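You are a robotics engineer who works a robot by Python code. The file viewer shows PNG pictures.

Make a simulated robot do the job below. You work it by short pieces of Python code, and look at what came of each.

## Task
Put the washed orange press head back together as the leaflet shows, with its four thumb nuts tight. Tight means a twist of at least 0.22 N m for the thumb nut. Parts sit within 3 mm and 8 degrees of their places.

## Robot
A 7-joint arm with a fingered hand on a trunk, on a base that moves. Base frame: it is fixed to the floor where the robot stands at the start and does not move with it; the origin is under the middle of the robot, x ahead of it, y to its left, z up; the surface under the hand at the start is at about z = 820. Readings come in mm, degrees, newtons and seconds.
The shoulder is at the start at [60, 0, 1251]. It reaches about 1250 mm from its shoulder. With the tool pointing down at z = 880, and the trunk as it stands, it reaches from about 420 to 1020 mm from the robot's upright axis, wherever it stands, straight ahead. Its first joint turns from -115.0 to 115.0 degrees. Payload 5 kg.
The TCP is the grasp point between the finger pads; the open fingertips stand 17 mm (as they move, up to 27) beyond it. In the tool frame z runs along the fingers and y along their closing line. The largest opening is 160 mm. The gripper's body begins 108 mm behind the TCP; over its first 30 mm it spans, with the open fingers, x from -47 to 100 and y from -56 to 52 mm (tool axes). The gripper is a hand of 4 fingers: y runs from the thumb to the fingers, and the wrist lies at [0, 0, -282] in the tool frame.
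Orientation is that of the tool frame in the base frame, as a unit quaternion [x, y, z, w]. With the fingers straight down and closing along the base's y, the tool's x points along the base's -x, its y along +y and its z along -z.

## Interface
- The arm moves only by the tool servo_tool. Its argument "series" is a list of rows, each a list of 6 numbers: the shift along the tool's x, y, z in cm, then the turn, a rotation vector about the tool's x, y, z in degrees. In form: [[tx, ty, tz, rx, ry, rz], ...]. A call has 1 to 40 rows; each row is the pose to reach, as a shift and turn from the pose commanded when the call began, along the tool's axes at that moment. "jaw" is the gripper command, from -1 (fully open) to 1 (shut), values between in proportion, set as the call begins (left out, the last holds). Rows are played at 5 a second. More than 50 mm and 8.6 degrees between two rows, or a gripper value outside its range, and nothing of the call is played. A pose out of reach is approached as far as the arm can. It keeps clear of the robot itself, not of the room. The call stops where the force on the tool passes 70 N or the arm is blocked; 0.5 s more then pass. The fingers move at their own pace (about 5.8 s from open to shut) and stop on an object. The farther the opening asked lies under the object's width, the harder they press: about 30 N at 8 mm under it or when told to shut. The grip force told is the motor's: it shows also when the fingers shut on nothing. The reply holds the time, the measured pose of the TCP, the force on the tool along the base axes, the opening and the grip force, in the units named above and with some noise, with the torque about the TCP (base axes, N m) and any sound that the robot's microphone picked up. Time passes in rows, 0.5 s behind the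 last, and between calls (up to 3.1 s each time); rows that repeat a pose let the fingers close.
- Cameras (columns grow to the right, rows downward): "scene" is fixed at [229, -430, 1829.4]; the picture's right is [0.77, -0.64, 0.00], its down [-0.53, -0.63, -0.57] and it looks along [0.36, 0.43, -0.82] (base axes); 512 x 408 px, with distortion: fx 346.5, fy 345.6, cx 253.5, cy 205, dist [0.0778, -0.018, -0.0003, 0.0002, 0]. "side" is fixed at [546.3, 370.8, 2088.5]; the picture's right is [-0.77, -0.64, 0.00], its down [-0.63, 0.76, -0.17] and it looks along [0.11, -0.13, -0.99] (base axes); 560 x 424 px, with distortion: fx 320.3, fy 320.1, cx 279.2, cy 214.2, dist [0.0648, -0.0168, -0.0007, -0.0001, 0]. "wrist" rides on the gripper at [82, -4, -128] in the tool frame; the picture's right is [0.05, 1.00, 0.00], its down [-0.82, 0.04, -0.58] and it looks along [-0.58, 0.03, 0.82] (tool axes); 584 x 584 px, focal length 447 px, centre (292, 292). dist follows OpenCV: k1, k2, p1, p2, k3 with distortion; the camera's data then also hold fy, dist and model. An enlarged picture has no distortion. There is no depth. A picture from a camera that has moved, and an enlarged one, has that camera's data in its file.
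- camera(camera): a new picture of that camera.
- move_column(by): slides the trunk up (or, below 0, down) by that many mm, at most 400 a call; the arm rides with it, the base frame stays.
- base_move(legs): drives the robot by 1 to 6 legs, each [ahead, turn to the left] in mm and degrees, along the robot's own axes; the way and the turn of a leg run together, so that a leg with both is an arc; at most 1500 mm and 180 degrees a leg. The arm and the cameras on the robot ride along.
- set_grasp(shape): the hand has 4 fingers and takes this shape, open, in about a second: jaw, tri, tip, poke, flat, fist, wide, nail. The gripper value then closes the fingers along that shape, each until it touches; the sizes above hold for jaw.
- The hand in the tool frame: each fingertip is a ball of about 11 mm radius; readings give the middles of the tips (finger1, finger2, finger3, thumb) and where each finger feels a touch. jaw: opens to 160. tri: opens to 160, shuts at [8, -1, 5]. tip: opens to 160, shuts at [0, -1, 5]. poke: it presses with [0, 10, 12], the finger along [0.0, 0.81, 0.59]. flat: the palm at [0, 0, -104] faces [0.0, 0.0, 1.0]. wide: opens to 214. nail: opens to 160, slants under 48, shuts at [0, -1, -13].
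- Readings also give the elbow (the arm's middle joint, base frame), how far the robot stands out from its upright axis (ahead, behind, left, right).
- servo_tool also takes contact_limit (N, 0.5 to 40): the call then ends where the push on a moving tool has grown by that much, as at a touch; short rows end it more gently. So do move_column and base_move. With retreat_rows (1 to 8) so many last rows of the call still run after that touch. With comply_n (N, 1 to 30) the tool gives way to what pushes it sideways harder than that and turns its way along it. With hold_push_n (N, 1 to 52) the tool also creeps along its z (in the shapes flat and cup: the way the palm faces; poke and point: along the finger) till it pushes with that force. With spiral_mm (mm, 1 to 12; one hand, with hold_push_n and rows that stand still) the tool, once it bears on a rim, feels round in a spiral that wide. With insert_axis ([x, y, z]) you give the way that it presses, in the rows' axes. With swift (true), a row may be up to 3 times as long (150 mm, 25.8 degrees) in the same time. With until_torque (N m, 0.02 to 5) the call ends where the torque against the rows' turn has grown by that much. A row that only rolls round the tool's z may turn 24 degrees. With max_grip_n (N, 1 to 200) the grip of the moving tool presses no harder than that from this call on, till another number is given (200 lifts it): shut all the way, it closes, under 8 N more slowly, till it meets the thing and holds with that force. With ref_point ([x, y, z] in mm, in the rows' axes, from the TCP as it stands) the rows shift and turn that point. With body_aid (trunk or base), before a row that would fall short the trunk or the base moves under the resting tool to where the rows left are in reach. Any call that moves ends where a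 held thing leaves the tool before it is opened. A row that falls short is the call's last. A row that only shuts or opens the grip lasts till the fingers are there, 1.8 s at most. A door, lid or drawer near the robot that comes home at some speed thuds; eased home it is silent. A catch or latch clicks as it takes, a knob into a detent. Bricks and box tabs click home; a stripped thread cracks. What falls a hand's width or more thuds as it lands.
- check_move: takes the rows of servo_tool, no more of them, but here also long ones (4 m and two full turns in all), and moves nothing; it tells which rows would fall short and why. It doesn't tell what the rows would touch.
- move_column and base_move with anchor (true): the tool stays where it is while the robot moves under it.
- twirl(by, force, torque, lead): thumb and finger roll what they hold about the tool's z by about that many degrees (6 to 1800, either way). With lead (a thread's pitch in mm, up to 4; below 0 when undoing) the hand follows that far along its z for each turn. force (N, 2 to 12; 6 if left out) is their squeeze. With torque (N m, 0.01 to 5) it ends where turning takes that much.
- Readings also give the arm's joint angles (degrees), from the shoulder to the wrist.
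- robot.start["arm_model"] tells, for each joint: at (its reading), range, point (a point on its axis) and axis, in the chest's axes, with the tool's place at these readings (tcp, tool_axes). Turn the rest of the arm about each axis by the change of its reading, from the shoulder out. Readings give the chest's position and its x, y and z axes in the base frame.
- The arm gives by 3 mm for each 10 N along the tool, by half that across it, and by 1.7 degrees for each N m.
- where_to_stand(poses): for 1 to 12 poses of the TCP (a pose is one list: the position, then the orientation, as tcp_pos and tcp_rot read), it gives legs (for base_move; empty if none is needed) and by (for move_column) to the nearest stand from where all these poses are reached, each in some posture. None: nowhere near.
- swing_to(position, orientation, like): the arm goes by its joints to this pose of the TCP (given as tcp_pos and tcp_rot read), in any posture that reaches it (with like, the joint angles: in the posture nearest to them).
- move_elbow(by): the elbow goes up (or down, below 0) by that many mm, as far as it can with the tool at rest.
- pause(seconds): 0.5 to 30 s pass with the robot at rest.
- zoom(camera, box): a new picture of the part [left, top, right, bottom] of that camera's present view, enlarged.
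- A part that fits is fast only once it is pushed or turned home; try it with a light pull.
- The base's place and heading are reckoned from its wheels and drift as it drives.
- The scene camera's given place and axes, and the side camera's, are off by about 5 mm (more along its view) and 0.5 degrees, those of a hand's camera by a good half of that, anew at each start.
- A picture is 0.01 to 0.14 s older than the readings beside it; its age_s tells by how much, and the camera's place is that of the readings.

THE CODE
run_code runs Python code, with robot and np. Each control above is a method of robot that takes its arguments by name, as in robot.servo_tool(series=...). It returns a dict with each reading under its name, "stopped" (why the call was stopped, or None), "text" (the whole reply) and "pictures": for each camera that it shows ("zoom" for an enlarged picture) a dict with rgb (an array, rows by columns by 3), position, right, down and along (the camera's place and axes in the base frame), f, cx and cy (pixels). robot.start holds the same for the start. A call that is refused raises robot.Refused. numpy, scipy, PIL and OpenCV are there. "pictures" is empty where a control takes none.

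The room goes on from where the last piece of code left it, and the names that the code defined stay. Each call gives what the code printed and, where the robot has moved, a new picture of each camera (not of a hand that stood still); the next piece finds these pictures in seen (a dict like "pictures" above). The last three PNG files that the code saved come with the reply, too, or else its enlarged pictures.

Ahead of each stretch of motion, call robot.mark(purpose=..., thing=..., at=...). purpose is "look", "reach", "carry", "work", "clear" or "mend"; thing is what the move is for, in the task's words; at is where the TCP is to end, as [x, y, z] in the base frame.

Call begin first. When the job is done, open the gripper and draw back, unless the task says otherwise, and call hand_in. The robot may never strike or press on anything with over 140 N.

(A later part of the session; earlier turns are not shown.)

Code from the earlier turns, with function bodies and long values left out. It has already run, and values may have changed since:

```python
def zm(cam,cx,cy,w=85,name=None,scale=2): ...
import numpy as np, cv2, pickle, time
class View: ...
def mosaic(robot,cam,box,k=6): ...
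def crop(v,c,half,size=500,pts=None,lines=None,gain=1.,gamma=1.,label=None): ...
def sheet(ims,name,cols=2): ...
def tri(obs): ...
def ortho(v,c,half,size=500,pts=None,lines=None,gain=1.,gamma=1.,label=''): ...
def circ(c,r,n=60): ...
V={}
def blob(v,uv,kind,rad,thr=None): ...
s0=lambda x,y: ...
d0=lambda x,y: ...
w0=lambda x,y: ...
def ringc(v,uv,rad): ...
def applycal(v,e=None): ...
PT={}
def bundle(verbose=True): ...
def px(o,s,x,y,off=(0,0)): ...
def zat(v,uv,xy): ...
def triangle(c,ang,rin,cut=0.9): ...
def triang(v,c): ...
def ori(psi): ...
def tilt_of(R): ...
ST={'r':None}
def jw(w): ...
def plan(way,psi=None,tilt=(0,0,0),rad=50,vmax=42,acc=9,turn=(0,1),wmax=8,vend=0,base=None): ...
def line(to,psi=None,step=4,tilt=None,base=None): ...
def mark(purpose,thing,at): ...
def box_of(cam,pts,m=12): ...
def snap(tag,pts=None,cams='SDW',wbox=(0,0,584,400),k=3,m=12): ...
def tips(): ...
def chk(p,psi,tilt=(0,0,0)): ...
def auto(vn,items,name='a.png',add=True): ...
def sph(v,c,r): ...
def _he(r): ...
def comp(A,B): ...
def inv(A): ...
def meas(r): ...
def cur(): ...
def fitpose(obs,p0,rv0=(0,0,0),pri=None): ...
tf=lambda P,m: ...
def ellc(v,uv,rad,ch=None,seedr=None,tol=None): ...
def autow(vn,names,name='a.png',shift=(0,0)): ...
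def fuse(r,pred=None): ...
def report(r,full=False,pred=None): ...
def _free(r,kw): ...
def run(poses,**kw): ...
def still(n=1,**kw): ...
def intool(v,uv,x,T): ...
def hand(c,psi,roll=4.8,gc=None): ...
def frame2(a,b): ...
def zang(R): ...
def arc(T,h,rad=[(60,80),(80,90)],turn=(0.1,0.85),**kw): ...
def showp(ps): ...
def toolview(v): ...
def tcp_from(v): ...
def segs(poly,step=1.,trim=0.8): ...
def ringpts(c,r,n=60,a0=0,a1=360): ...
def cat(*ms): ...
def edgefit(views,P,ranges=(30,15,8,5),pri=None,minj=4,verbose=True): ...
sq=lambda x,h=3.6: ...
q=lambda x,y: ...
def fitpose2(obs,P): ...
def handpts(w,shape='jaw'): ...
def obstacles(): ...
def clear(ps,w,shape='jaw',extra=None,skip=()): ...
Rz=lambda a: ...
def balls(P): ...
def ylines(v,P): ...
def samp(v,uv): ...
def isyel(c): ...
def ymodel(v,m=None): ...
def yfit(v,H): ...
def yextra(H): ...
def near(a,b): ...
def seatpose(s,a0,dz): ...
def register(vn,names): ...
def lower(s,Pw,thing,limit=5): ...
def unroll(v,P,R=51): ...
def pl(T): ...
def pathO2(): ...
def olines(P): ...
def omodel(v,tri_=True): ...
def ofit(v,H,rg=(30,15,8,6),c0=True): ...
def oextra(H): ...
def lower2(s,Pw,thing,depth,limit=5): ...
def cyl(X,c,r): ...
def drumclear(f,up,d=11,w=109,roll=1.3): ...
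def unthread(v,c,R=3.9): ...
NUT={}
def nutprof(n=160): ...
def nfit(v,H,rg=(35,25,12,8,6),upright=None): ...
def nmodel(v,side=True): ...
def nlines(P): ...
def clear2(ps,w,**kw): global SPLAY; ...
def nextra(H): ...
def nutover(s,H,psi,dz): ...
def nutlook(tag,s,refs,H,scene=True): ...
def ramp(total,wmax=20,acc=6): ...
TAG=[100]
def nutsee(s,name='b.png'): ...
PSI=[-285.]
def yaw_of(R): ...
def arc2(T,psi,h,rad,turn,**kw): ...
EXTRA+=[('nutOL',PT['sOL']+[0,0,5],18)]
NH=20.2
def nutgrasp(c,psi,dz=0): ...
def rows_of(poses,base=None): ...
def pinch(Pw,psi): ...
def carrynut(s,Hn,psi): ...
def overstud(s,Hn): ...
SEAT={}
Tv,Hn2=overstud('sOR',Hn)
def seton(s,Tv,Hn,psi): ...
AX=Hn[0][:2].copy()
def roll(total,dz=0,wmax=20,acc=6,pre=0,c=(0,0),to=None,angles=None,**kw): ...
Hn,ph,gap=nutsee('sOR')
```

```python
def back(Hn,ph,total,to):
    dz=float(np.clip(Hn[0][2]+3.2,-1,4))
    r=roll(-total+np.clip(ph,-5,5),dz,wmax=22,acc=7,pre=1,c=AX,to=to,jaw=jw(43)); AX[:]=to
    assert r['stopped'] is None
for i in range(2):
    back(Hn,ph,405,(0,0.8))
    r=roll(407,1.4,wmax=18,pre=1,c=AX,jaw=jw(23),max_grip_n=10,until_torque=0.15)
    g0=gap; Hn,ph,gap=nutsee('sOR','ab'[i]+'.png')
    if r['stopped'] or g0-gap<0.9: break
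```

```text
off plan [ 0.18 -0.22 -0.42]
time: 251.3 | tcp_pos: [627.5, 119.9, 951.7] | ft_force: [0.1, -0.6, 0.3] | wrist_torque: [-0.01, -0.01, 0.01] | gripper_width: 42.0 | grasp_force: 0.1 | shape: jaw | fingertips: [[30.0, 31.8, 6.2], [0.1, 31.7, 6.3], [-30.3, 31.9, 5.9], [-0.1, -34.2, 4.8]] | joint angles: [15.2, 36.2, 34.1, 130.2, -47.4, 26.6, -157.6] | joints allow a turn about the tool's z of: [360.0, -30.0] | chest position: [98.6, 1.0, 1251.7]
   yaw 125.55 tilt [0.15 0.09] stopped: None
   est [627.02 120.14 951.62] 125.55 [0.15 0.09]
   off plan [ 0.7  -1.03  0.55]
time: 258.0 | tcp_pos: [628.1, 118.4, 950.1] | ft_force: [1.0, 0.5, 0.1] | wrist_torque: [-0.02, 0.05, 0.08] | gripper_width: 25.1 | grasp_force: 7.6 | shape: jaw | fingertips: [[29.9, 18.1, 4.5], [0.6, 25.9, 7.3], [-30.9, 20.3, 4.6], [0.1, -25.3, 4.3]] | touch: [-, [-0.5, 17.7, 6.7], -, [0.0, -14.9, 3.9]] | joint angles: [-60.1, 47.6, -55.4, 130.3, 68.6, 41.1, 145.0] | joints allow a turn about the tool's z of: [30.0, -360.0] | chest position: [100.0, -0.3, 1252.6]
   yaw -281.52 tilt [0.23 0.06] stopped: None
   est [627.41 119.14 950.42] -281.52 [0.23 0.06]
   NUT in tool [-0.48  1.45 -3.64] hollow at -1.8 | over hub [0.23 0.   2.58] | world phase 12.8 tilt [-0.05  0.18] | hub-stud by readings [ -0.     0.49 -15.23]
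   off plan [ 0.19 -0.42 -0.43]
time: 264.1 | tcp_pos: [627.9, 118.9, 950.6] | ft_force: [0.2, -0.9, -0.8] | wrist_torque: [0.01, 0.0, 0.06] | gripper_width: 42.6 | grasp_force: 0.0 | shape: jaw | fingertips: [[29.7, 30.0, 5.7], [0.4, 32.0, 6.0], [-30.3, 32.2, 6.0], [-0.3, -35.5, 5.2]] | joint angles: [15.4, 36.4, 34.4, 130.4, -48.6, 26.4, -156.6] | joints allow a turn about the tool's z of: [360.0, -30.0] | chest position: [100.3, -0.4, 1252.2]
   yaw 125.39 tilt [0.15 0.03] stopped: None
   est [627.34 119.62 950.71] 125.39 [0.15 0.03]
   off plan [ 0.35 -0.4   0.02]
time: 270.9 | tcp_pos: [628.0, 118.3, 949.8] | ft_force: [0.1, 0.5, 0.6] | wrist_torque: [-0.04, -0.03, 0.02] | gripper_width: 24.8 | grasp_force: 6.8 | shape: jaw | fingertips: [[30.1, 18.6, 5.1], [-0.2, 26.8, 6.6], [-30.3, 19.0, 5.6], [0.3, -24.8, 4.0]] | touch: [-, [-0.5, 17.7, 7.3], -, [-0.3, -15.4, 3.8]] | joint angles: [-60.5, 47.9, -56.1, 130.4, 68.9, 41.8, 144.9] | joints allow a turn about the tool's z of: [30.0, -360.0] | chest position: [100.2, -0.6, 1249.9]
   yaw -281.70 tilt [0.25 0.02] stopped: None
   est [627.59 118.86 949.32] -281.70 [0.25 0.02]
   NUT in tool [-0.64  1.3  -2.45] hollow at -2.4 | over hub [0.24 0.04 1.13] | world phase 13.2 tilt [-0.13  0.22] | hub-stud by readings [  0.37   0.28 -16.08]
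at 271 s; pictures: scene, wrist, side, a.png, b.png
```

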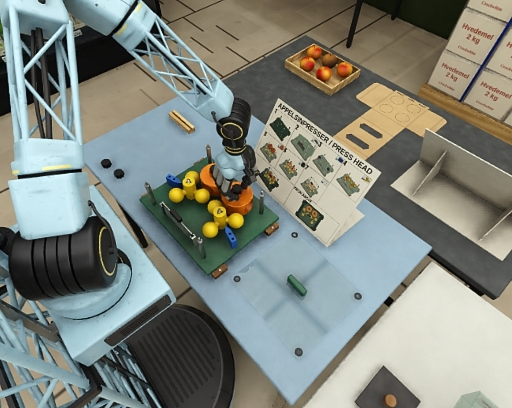

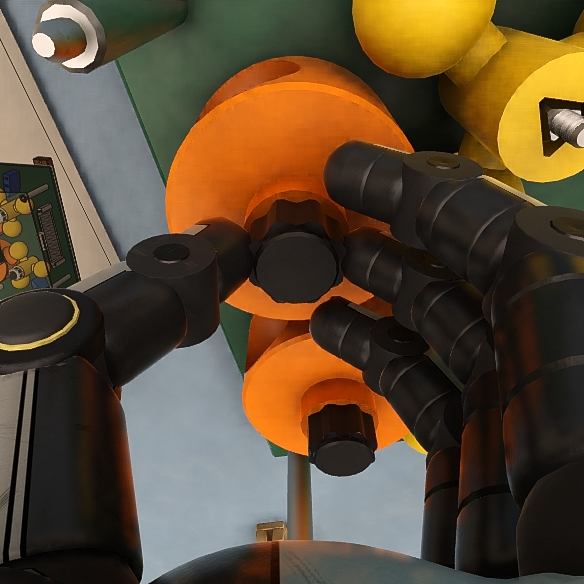

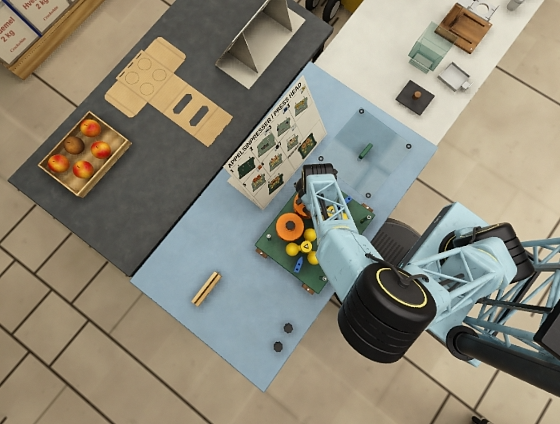

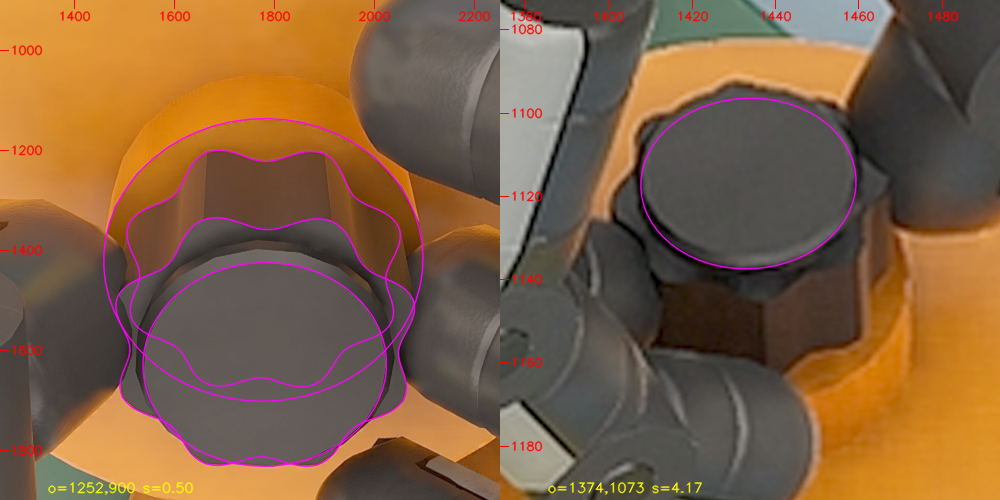

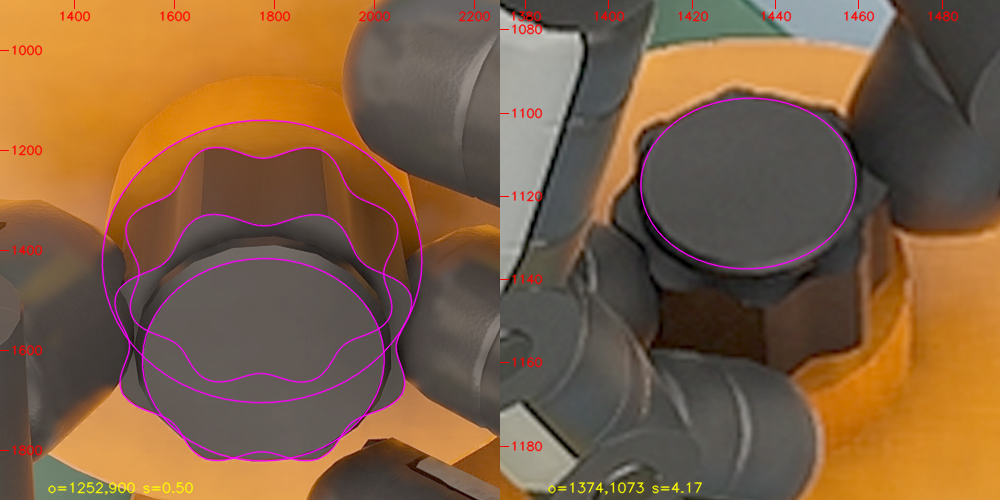

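```python
def lastturn(Hn,ph,fast=215,total=405):
    back(Hn,ph,total,(0,1.8))
    r=still(2,jaw=jw(12),max_grip_n=25); assert r['grasp_force']>18
    a=np.cumsum([4,8,12,16]+[18]*int(round((fast-71)/18))+[14,10,7]); a=list(a*fast/a[-1]); a+=[fast+5*k for k in range(1,41-len(a))]
    return roll(a[-1],1.0,c=AX,angles=a,until_torque=0.17)
r=lastturn(Hn,ph)
Hn,ph,gap=nutsee('sOR')
```

```text
off plan [-0.27  0.01  0.15]
time: 277.0 | tcp_pos: [628.9, 119.8, 949.5] | ft_force: [0.3, -0.7, -0.1] | wrist_torque: [0.04, -0.02, -0.02] | gripper_width: 42.3 | grasp_force: 0.0 | shape: jaw | fingertips: [[29.9, 32.0, 6.2], [0.2, 33.3, 6.4], [-30.1, 32.0, 6.5], [1.3, -34.4, 5.1]] | joint angles: [14.8, 36.4, 33.7, 130.3, -48.4, 26.2, -157.2] | joints allow a turn about the tool's z of: [360.0, -30.0] | chest position: [100.7, 0.5, 1252.8]
   yaw 125.80 tilt [ 0.14 -0.03] stopped: None
   est [628.18 120.08 948.62] 125.80 [ 0.14 -0.03]
time: 278.5 | tcp_pos: [631.0, 120.8, 948.1] | ft_force: [5.9, 3.4, -0.2] | mean force: [2.07, 1.17, 0.32] | wrist_torque: [-0.07, 0.16, -0.04] | gripper_width: 19.1 | grasp_force: 24.9 | shape: jaw | fingertips: [[30.4, 8.3, 2.5], [-0.6, 27.4, 6.8], [-30.5, 7.4, 2.0], [0.1, -21.6, 3.8]] | touch: [-, [-0.6, 19.8, 7.0], -, [0.1, -12.0, 4.1]] | joint angles: [14.6, 36.6, 33.7, 130.0, -48.2, 26.4, -157.1] | joints allow a turn about the tool's z of: [360.0, -30.0] | chest position: [101.2, 1.0, 1252.8]
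   yaw 125.88 tilt [-0.04 -0.1 ] stopped: None
   est [630.33 121.33 948.29] 125.88 [-0.04 -0.1 ]
time: 285.0 | tcp_pos: [624.4, 121.9, 949.0] | ft_force: [-2.3, 4.0, 0.4] | wrist_torque: [-0.1, -0.16, -0.15] | gripper_width: 17.7 | grasp_force: 24.8 | shape: jaw | fingertips: [[29.7, 7.4, 1.6], [-0.6, 27.4, 6.8], [-30.6, 6.1, 1.4], [-0.6, -21.3, 3.5]] | touch: [-, [0.6, 20.8, 8.1], -, [0.1, -12.6, 4.2]] | joint angles: [-36.6, 34.0, -25.1, 131.0, 39.4, 21.9, 17.1] | joints allow a turn about the tool's z of: [180.0, -290.0] | chest position: [100.5, 1.0, 1253.1] | stopped in row 25: the torque grew by the amount asked; the commanded pose is now the measured one
   yaw -128.93 tilt [-0.03 -0.4 ] stopped: stopped in row 25: the torque grew by the amount asked; the commanded pose is now the measured one
   est [624.15 122.18 948.29] -128.93 [-0.03 -0.4 ]
   NUT in tool [-0.51  4.44 -3.63] hollow at 1.0 | over hub [-0.84  0.03  0.1 ] | world phase 27.6 tilt [ 0.01 -0.04] | hub-stud by readings [  1.92   0.03 -14.88]
at 285 s; pictures: scene, wrist, side, b.png
```

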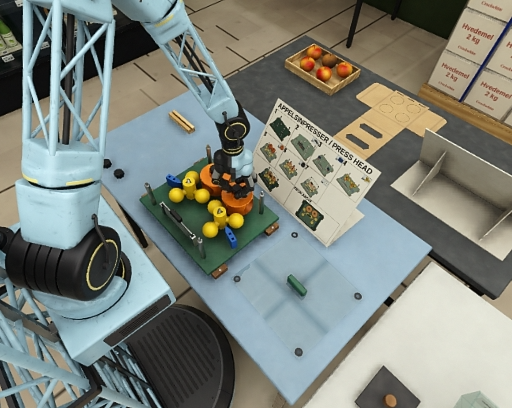

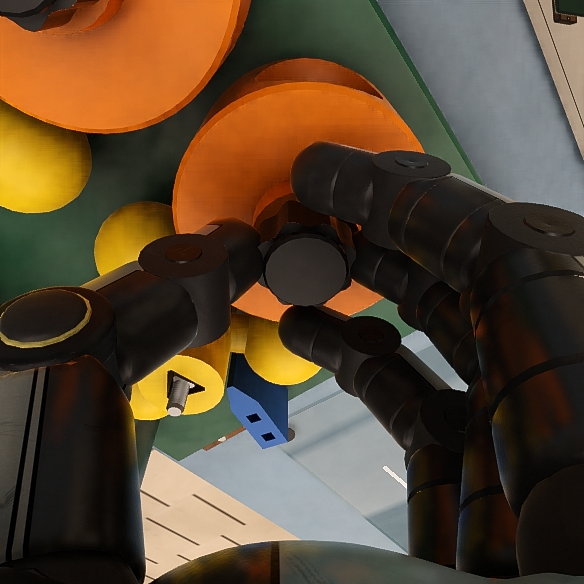

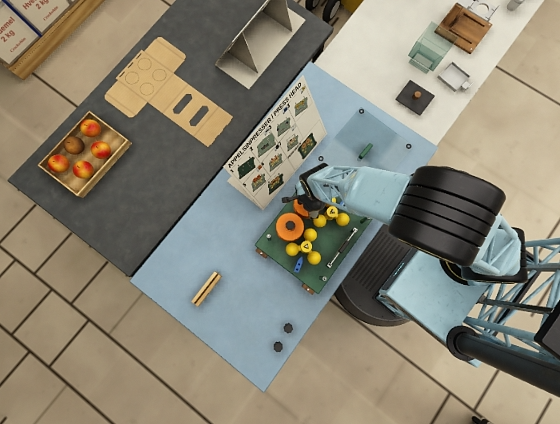

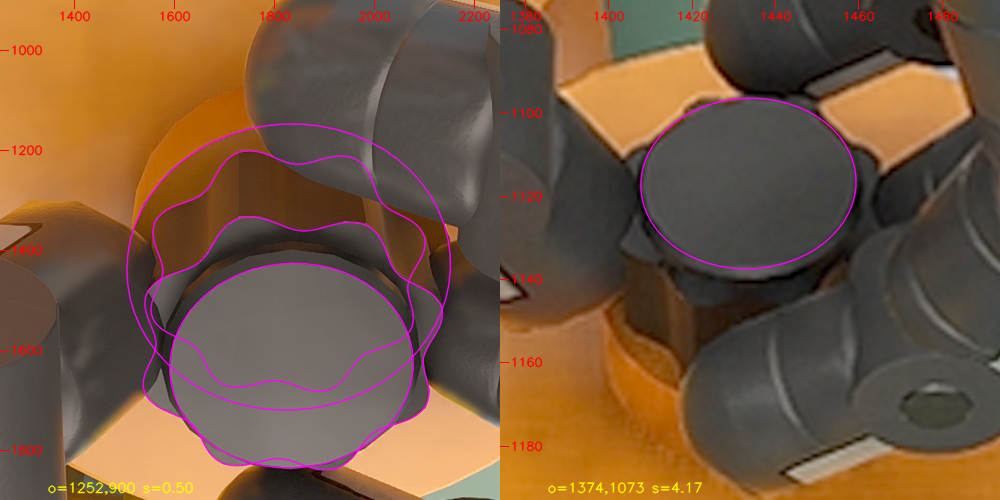

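```python
def axis_now(Hn):
    F=cur()[1].inv().apply(ST['r']['ft_force']); return Hn[0][:2]+0.15*F[:2]
AX[:]=axis_now(Hn); print(AX)
r=roll(15,0,wmax=2.5,acc=3,c=AX,until_torque=0.65)
Hn,ph,gap=nutsee('sOR')
```

```text
[-0.26  3.8 ]
   off plan [-0.35  0.38 -0.2 ]
time: 286.8 | tcp_pos: [624.9, 123.2, 948.2] | ft_force: [-3.2, 3.5, 0.4] | wrist_torque: [-0.03, -0.07, 0.32] | gripper_width: 17.7 | grasp_force: 22.0 | shape: jaw | fingertips: [[30.0, 8.1, 2.2], [-0.6, 27.4, 6.8], [-30.4, 6.8, 2.2], [-0.6, -21.3, 3.5]] | touch: [-, [0.1, 21.0, 6.5], -, [1.2, -12.7, 4.4]] | joint angles: [-39.3, 34.7, -28.1, 131.0, 43.5, 22.8, 27.7] | joints allow a turn about the tool's z of: [170.0, -300.0] | chest position: [100.6, 0.5, 1253.0]
   yaw -143.48 tilt [ 0.01 -0.52] stopped: None
   est [624.73 123.02 948.19] -143.48 [ 0.01 -0.52]
   NUT in tool [-0.48  4.62 -3.66] hollow at -3.6 | over hub [-2.88  1.71 -5.81] | world phase 17.6 tilt [-0.01 -0.02] | hub-stud by readings [ 3.9   1.44 -9.03]
at 287 s; pictures: scene, wrist, side, b.png
```

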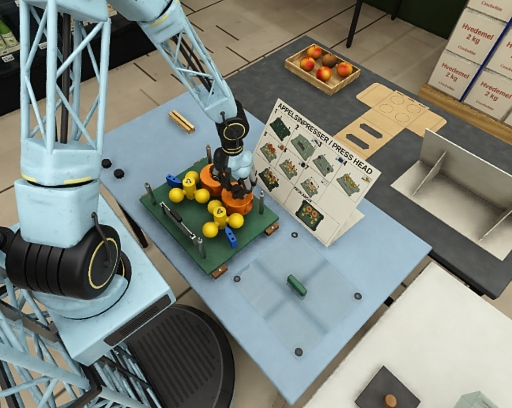

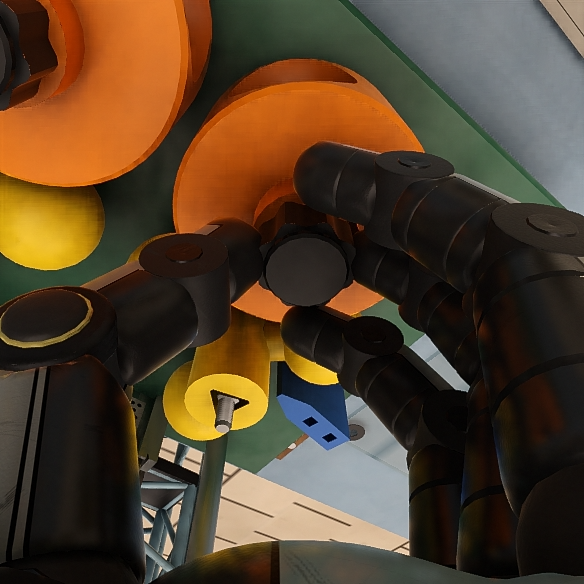

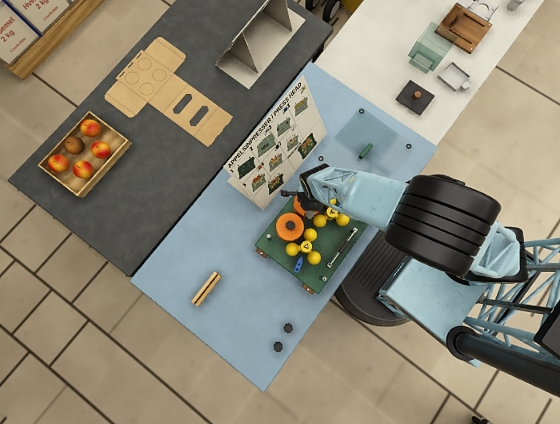

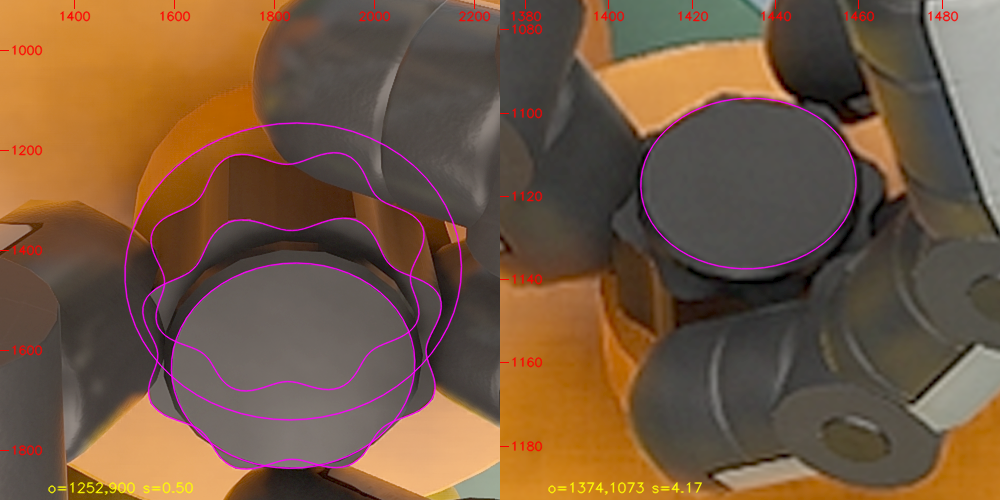

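```python
r=roll(3,0,wmax=1.5,acc=3,c=AX,until_torque=0.3)
Hn,ph,gap=nutsee('sOR','a.png')
assert r['wrist_torque'][2]>0.33
mark('clear','thumb nut',cur()[0])
ST['var']=5; r=still(1,jaw=jw(46))
Hn,ph,gap=nutsee('sOR')
```

```text
off plan [-0.5   0.81 -0.11]
time: 287.6 | tcp_pos: [625.1, 123.5, 948.2] | ft_force: [-2.3, 0.5, 0.1] | wrist_torque: [-0.05, -0.07, 0.33] | gripper_width: 17.7 | grasp_force: 21.9 | shape: jaw | fingertips: [[30.0, 8.1, 2.2], [0.4, 30.0, 7.4], [-30.4, 6.8, 2.2], [-0.6, -21.3, 3.5]] | touch: [-, [-1.0, 21.3, 7.4], -, [0.9, -10.9, 3.4]] | joint angles: [-40.0, 34.9, -28.9, 131.0, 44.3, 23.1, 30.2] | joints allow a turn about the tool's z of: [160.0, -310.0] | chest position: [100.4, 0.9, 1253.0]
   yaw -146.38 tilt [-0.01 -0.54] stopped: None
   est [624.69 123.46 948.14] -146.38 [-0.01 -0.54]
   NUT in tool [-0.59  4.67 -3.55] hollow at -4.0 | over hub [-0.89  0.52 -0.28] | world phase 15.2 tilt [-0.06 -0.06] | hub-stud by readings [  1.59   0.25 -14.73]
Traceback (most recent call last):
  File "code89", line 4, in <module>
    assert r['wrist_torque'][2]>0.33
           ^^^^^^^^^^^^^^^^^^^^^^^^^
AssertionError
at 288 s; pictures: scene, wrist, side, a.png
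```

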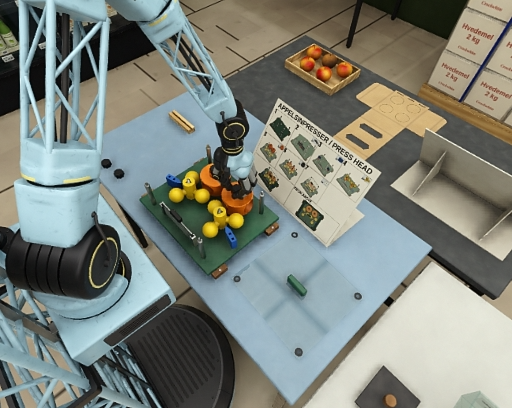

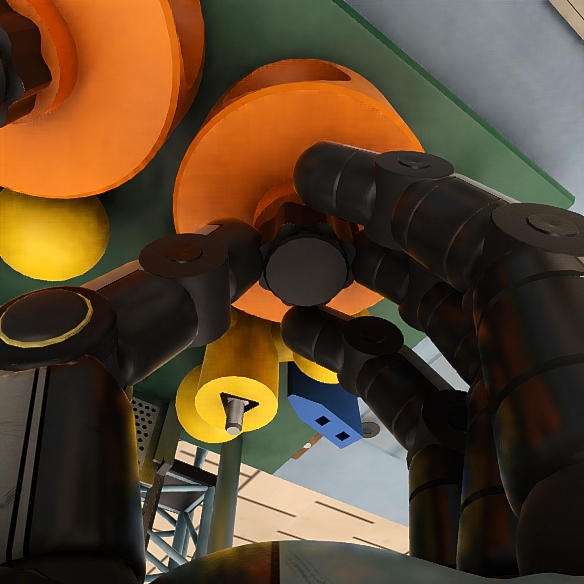

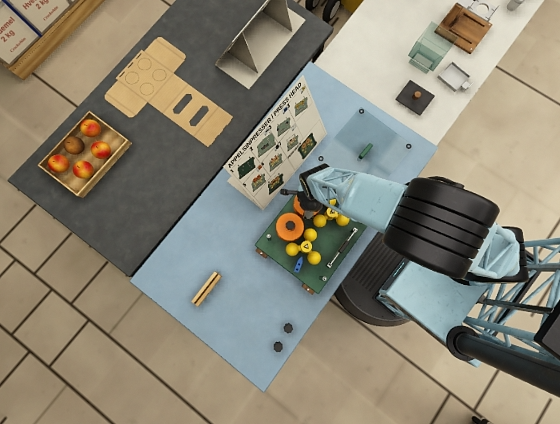

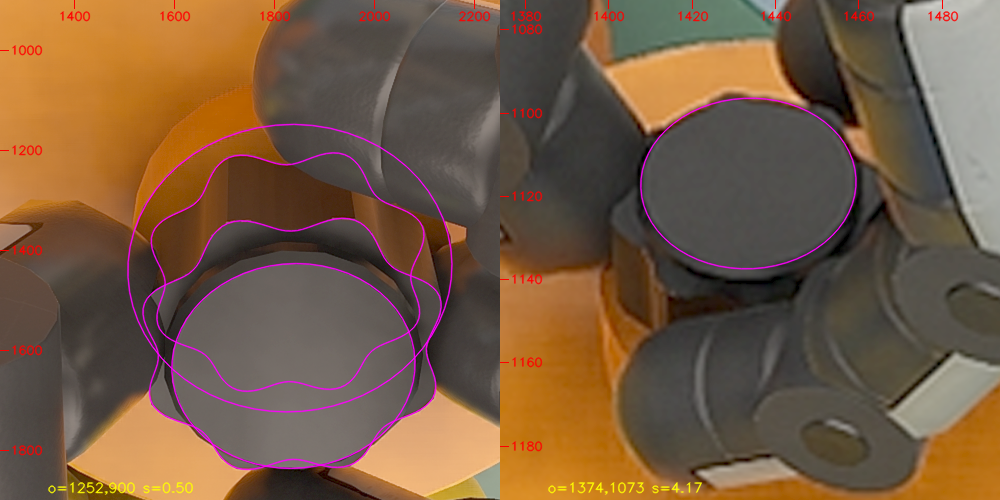

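```python
mark('work','thumb nut',cur()[0])
r=roll(3.5,0,wmax=1.5,acc=3,c=AX,until_torque=0.3)
Hn,ph,gap=nutsee('sOR','a.png')
assert r['wrist_torque'][2]>0.32
mark('clear','thumb nut',cur()[0])
ST['var']=5; r=still(1,jaw=jw(48))
Hn,ph,gap=nutsee('sOR')
```

```text
off plan [-0.42 -0.04 -0.66]
time: 288.5 | tcp_pos: [625.3, 123.4, 948.3] | ft_force: [-1.3, 3.9, 0.3] | wrist_torque: [-0.07, -0.08, 0.39] | gripper_width: 17.7 | grasp_force: 21.6 | shape: jaw | fingertips: [[30.0, 8.1, 2.2], [0.2, 28.2, 6.5], [-30.4, 6.8, 2.2], [-0.6, -21.3, 3.5]] | touch: [-, [-0.9, 22.1, 9.2], -, [0.8, -12.0, 4.5]] | joint angles: [-40.5, 35.1, -29.6, 130.9, 45.1, 23.6, 32.8] | joints allow a turn about the tool's z of: [160.0, -310.0] | chest position: [100.6, 1.0, 1253.0]
   yaw -149.79 tilt [ 0.03 -0.54] stopped: None
   est [624.74 123.55 947.9 ] -149.79 [ 0.03 -0.54]
   NUT in tool [-0.45  4.68 -3.37] hollow at -4.8 | over hub [-2.94  2.21 -6.41] | world phase 12.5 tilt [-0.08 -0.01] | hub-stud by readings [ 3.98  1.48 -9.02]
   off plan [-0.19  0.09 -0.52]
time: 290.6 | tcp_pos: [625.4, 123.5, 948.2] | ft_force: [-0.4, -0.2, 0.7] | mean force: [-0.7, 0.42, 0.09] | wrist_torque: [-0.04, -0.03, 0.01] | gripper_width: 49.1 | grasp_force: 0.3 | shape: jaw | fingertips: [[30.2, 33.6, 5.7], [0.2, 39.6, 6.7], [-30.1, 34.3, 5.5], [-0.5, -36.7, 3.8]] | joint angles: [-40.6, 35.1, -29.6, 130.9, 45.1, 23.5, 32.9] | joints allow a turn about the tool's z of: [160.0, -310.0] | chest position: [100.7, 0.8, 1253.0]
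   yaw -149.71 tilt [ 0.08 -0.56] stopped: None
   est [624.56 123.64 947.41] -149.71 [ 0.08 -0.56]
   NUT in tool [-0.48  4.69 -3.8 ] hollow at -5.3 | over hub [-0.79  0.58  0.06] | world phase 13.1 tilt [-0.03 -0.11] | hub-stud by readings [  1.29   0.26 -15.56]
at 291 s; pictures: scene, wrist, side, a.png, b.png
```

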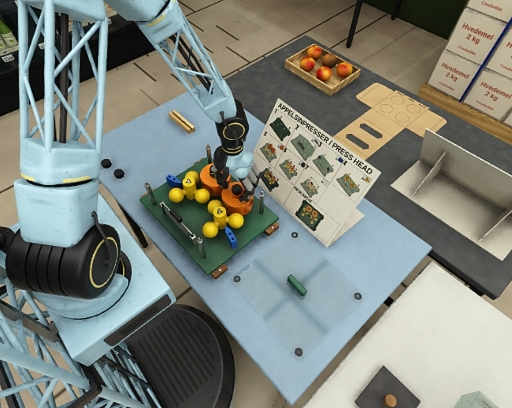

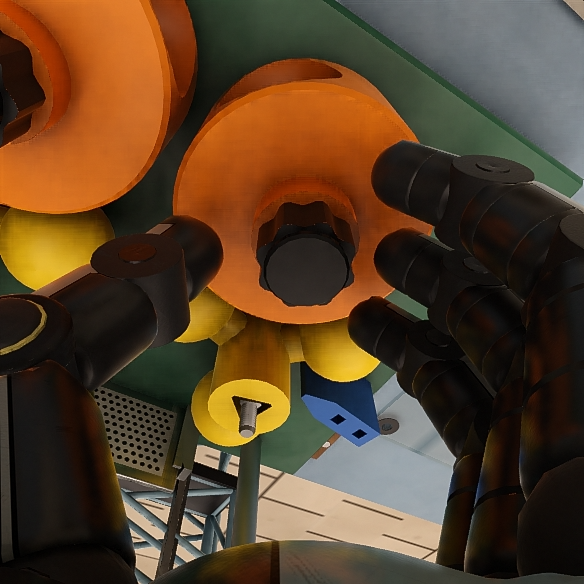

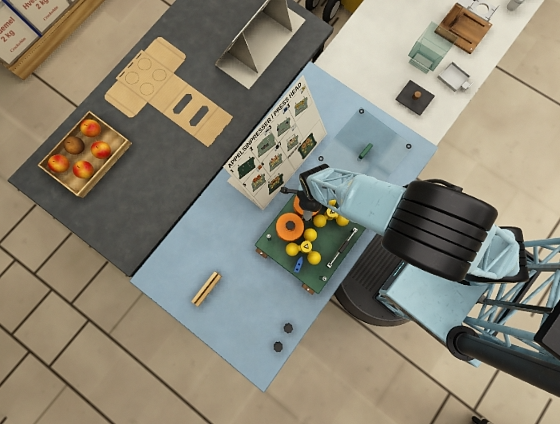

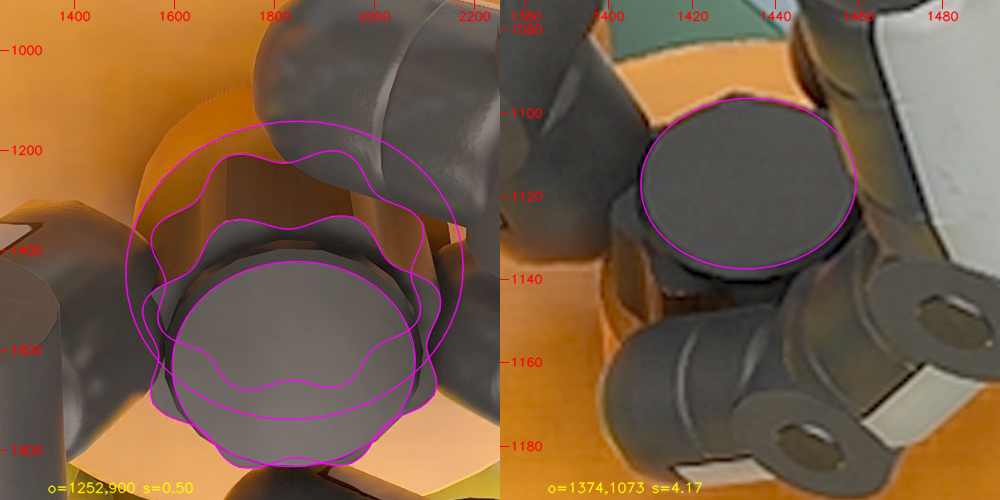

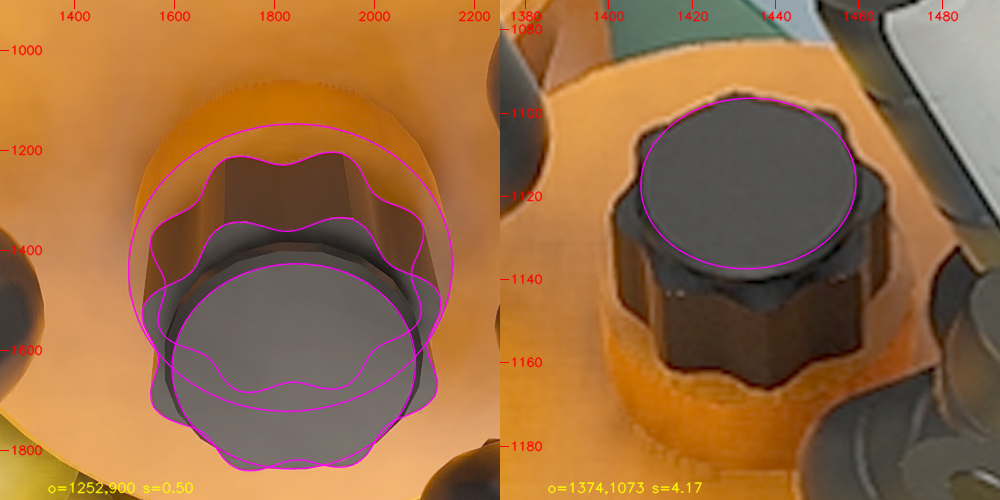

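```python
EXTRA+=[('nutOR',PT['sOR']+[0,0,5],18)]
def gonut(n,psi,skip):
    T=nutgrasp(NUT[n][0],psi,4)
    ps=arc2(T,psi,1015,[(35,60),(90,80)],(0.1,0.88),acc=8,wmax=8.3); print(len(ps))
    c=clear(ps,54,skip=skip); assert c>4
    t=robot.check_move(series=rows_of(ps))['text']; assert t.startswith('every'),t
    mark('reach','thumb nut',T[0]-[0,0,4])
    PSI[0]=psi; r=run(ps,jaw=jw(52))
    TAG[0]+=1; Wv,=snap(TAG[0],None,'W',wbox=(195,130,389,324),k=3); tv=toolview(Wv); del V['W%d'%TAG[0]]; up=cur()[1].inv().apply([0,0,1])
    Hn=nfit(tv,comp(inv(cur()),NUT[n]),(45,35,25,12,8,6),upright=up); Pw=comp(cur(),Hn); print(Hn[0],Pw[0]-NUT[n][0],Pw[1].as_euler('xyz',degrees=True))
    sheet([crop(tv,(1752,1420),500,600,lines=nlines(Hn),gamma=.5)],'b.png',1)
    assert np.linalg.norm(Pw[0]-NUT[n][0])<2.5
    return Pw
def pinch(Pw,psi):
    T=nutgrasp(Pw[0],psi); d=T[0]-cur()[0]; print('shift',d); assert np.linalg.norm(d)<9
    ps=line(T[0],psi,step=3.5,tilt=(0,0,0)); r=run(ps+[T]*(8-len(ps)),jaw=jw(23),max_grip_n=10)
    TAG[0]+=1; Wv,=snap(TAG[0],None,'W',wbox=(195,150,389,344),k=3); tv=toolview(Wv); del V['W%d'%TAG[0]]
    Hn=nfit(tv,comp(inv(cur()),Pw),(50,35,25,12,8,6)); P=comp(cur(),Hn); print(Hn[0],P[0]-Pw[0],P[1].as_euler('xyz',degrees=True))
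    sheet([crop(tv,(1752,1480),500,600,lines=nlines(Hn),gamma=.5)],'a.png',1)
    return Hn
Pw=gonut('N3',-82.25,('nutOR','sOR','drumRhub'))
Hn=pinch(Pw,-82.25)
```

```text
21
clearance [(13.9, 'drumR'), (14.7, 'pFR'), (24.5, 'drumL'), (40.7, 'nutOL')]
time: 295.3 | tcp_pos: [392.3, 522.8, 845.5] | ft_force: [0.8, 0.8, 0.4] | wrist_torque: [0.01, -0.01, -0.04] | gripper_width: 51.8 | grasp_force: 0.0 | shape: jaw | fingertips: [[30.4, 35.3, 5.9], [-0.1, 36.8, 6.0], [-30.0, 36.1, 5.7], [0.0, -38.2, 4.4]] | joint angles: [-75.1, 48.3, -11.1, 115.6, 27.6, 18.8, 34.1] | joints allow a turn about the tool's z of: [170.0, -290.0] | chest position: [100.8, 1.0, 1253.2]
   yaw -82.79 tilt [0.06 0.33] stopped: None
   est [392.29 523.   845.47] -82.79 [0.06 0.33]
edges [285] inl 178 sd [0.05 0.02 0.1  0.02 0.02 0.1 ]
[-0.67 -5.    5.27] [0.03 0.8  0.07] [  0.02   0.01 -15.56]
shift [-4.91 -1.29 -5.84]
   off plan [-0.09 -0.98  0.16]
time: 297.0 | tcp_pos: [387.7, 521.4, 839.9] | ft_force: [-0.2, -0.5, 1.4] | mean force: [0.07, -0.19, 0.68] | wrist_torque: [-0.05, 0.01, 0.03] | gripper_width: 26.9 | grasp_force: 9.9 | shape: jaw | fingertips: [[30.5, 19.2, 4.2], [-0.3, 26.8, 7.3], [-29.9, 20.8, 4.3], [0.0, -23.5, 3.1]] | touch: [-, [0.1, 19.8, 6.1], -, [0.3, -13.9, 4.1]] | joint angles: [-75.9, 48.8, -11.3, 115.8, 27.5, 18.0, 34.4] | joints allow a turn about the tool's z of: [170.0, -290.0] | chest position: [100.6, 0.9, 1253.2]
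   yaw -82.29 tilt [-0.16 -0.09] stopped: None
   est [387.33 521.18 839.71] -82.29 [-0.16 -0.09]
edges [279] inl 204 sd [0.05 0.02 0.09 0.1  0.07 0.12]
[-0.2   2.84 -0.9 ] [ 2.8  -0.34  0.38] [ -1.09   3.5  -15.32]
at 297 s; pictures: scene, wrist, side, b.png, a.png
```

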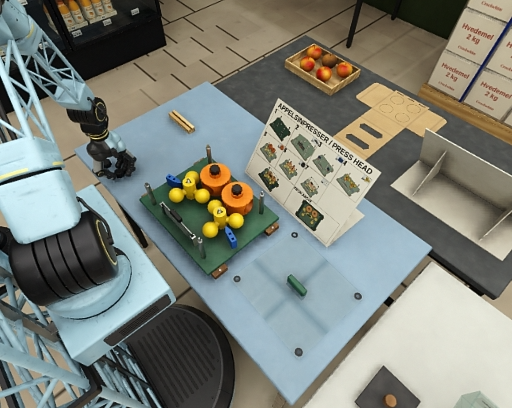

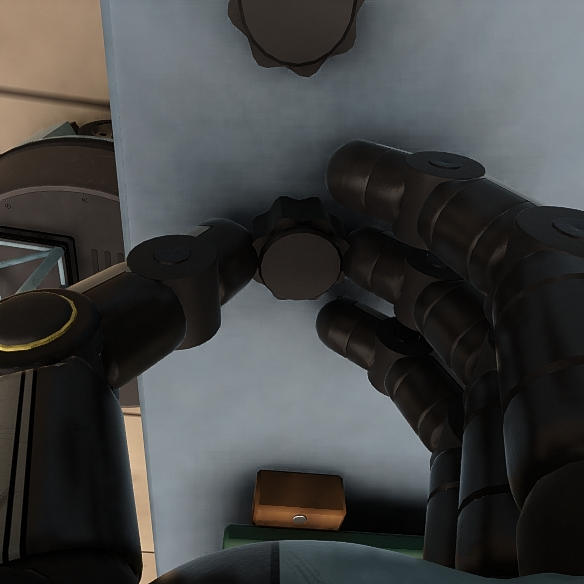

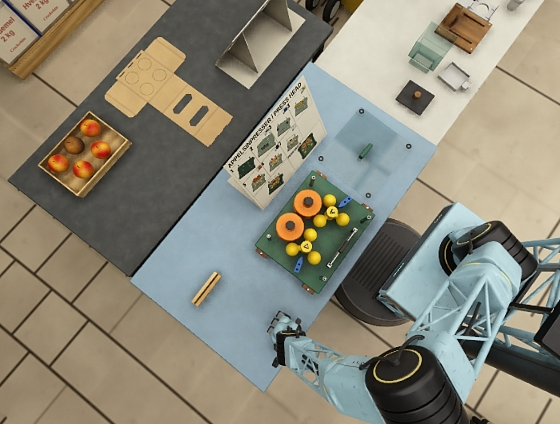

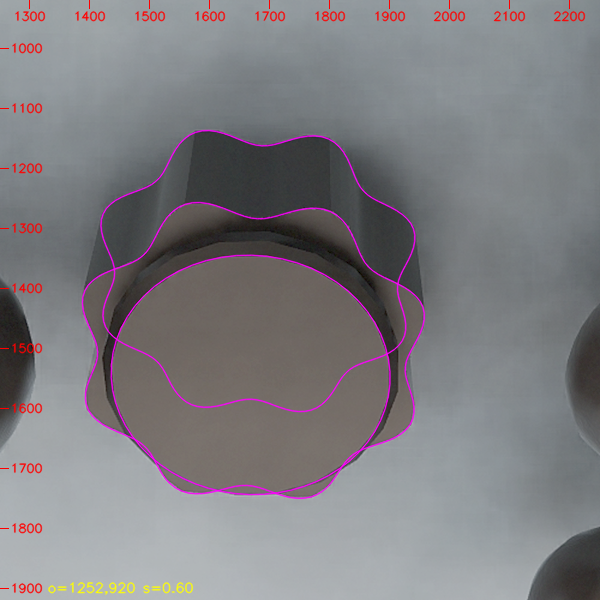

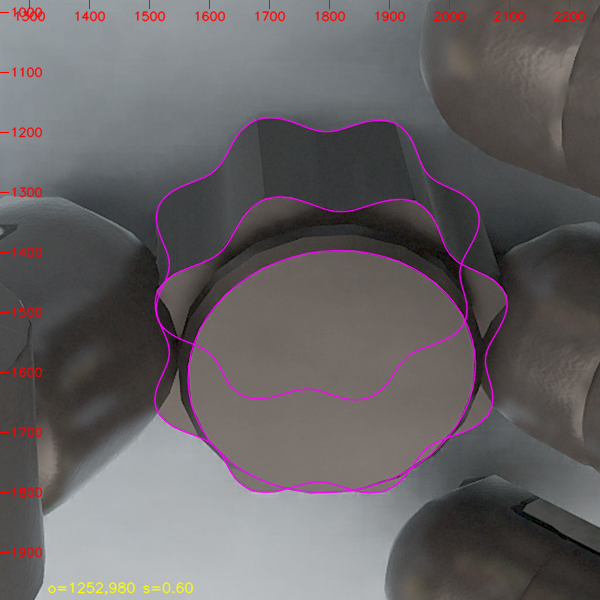

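```python
import inspect
print(cur(),PSI,Hn,SEAT.keys())
T,ps=carrynut('sYR',Hn,122)
print(T,len(ps))
```

```text
(array([387.33, 521.18, 839.71]), Rotation.from_matrix(array([[-0.13,  0.99,  0.  ],
                            [ 0.99,  0.13, -0.  ],
                            [-0.  ,  0.  , -1.  ]]))) [-82.25] (array([-0.2 ,  2.84, -0.9 ]), Rotation.from_matrix(array([[-0.39,  0.92, -0.01],
                            [ 0.92,  0.39,  0.06],
                            [ 0.06,  0.02, -1.  ]]))) dict_keys(['sOR', 'sYL', 'sYR'])
34 [-1.51  3.44 -0.  ]
clearance [(7.0, 'sYR'), (22.4, 'sYRhub'), (31.6, 'pNL'), (38.0, 'nutOR')]
stroke: every row is in reach
(array([537.74,  92.36, 972.61]), Rotation.from_matrix(array([[ 0.53, -0.85, -0.06],
                            [-0.85, -0.53, -0.03],
                            [-0.01,  0.06, -1.  ]]))) 34
at 297 s; pictures: scene, wrist, side
```

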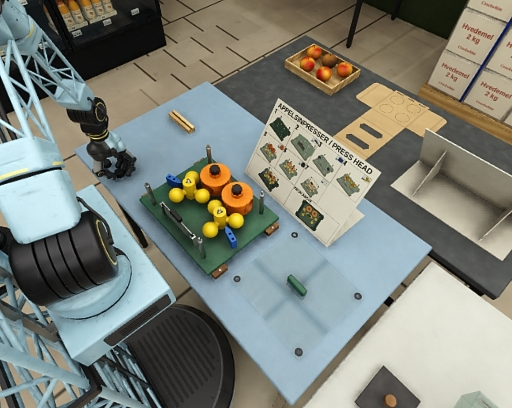

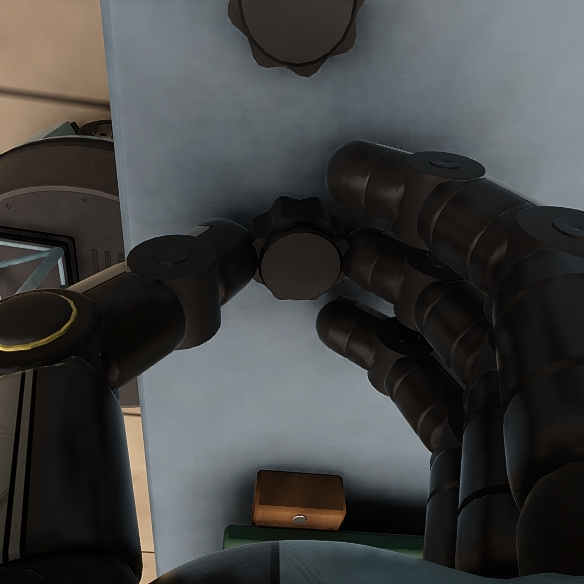

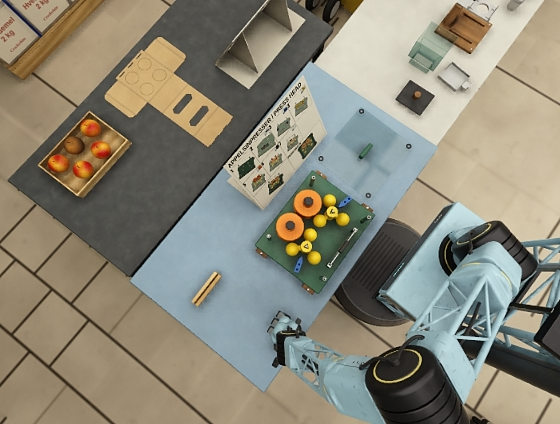

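```python
from scipy.spatial.transform import Rotation as Rot
ax=Hn[1].apply([0,0,1]); tgt=np.array([0,0,-1.]); rv=np.cross(ax,tgt); Rfix=Rot.from_rotvec(rv/np.linalg.norm(rv)*np.arccos(ax@tgt))
Hn0=(Hn[0],Rfix*Hn[1])
s='sYR'; psi0=122
T,ps=carrynut(s,Hn0,psi0)
mark('carry','thumb nut',T[0]-[0,0,17]); PSI[0]=psi0; r=run(ps)
Tv,Hn2=overstud(s,(Hn[0],Rot.from_rotvec(Rfix.as_rotvec()*0.6)*Hn[1]))
```

```text
34 [-0.  0. -0.]
clearance [(7.0, 'sYR'), (22.4, 'sYRhub'), (30.3, 'pNL'), (39.2, 'nutOR')]
stroke: every row is in reach
   off plan [-1.47 -0.14 -1.55]
time: 304.4 | tcp_pos: [536.5, 92.1, 971.6] | ft_force: [-0.1, 0.7, 0.3] | wrist_torque: [-0.02, 0.01, 0.02] | gripper_width: 25.2 | grasp_force: 7.5 | shape: jaw | fingertips: [[30.5, 19.2, 4.2], [-0.1, 26.0, 6.8], [-30.2, 20.5, 4.8], [0.6, -24.1, 3.7]] | touch: [-, [-0.3, 18.3, 7.2], -, [-0.4, -15.6, 4.7]] | joint angles: [11.3, 26.3, 27.5, 143.2, -43.1, 17.5, -156.3] | joints allow a turn about the tool's z of: [360.0, -40.0] | chest position: [100.5, 1.0, 1252.0]
   yaw 121.82 tilt [ 0.03 -0.14] stopped: None
   est [536.48  92.26 971.4 ] 121.82 [ 0.03 -0.14]
edges [57] inl 34 sd [0.18 0.05 0.5  0.05 0.05 0.05]
hand by sight - readings [-0.13 -1.61  4.02]
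edges [284] inl 199 sd [0.05 0.02 0.09 0.1  0.07 0.11]
nut [-0.12  1.74 -0.21] [  -0.21    2.07 -171.15] bottom-stud [ 0.23 -1.02  8.94]
at 304 s; pictures: scene, wrist, side, b.png
```

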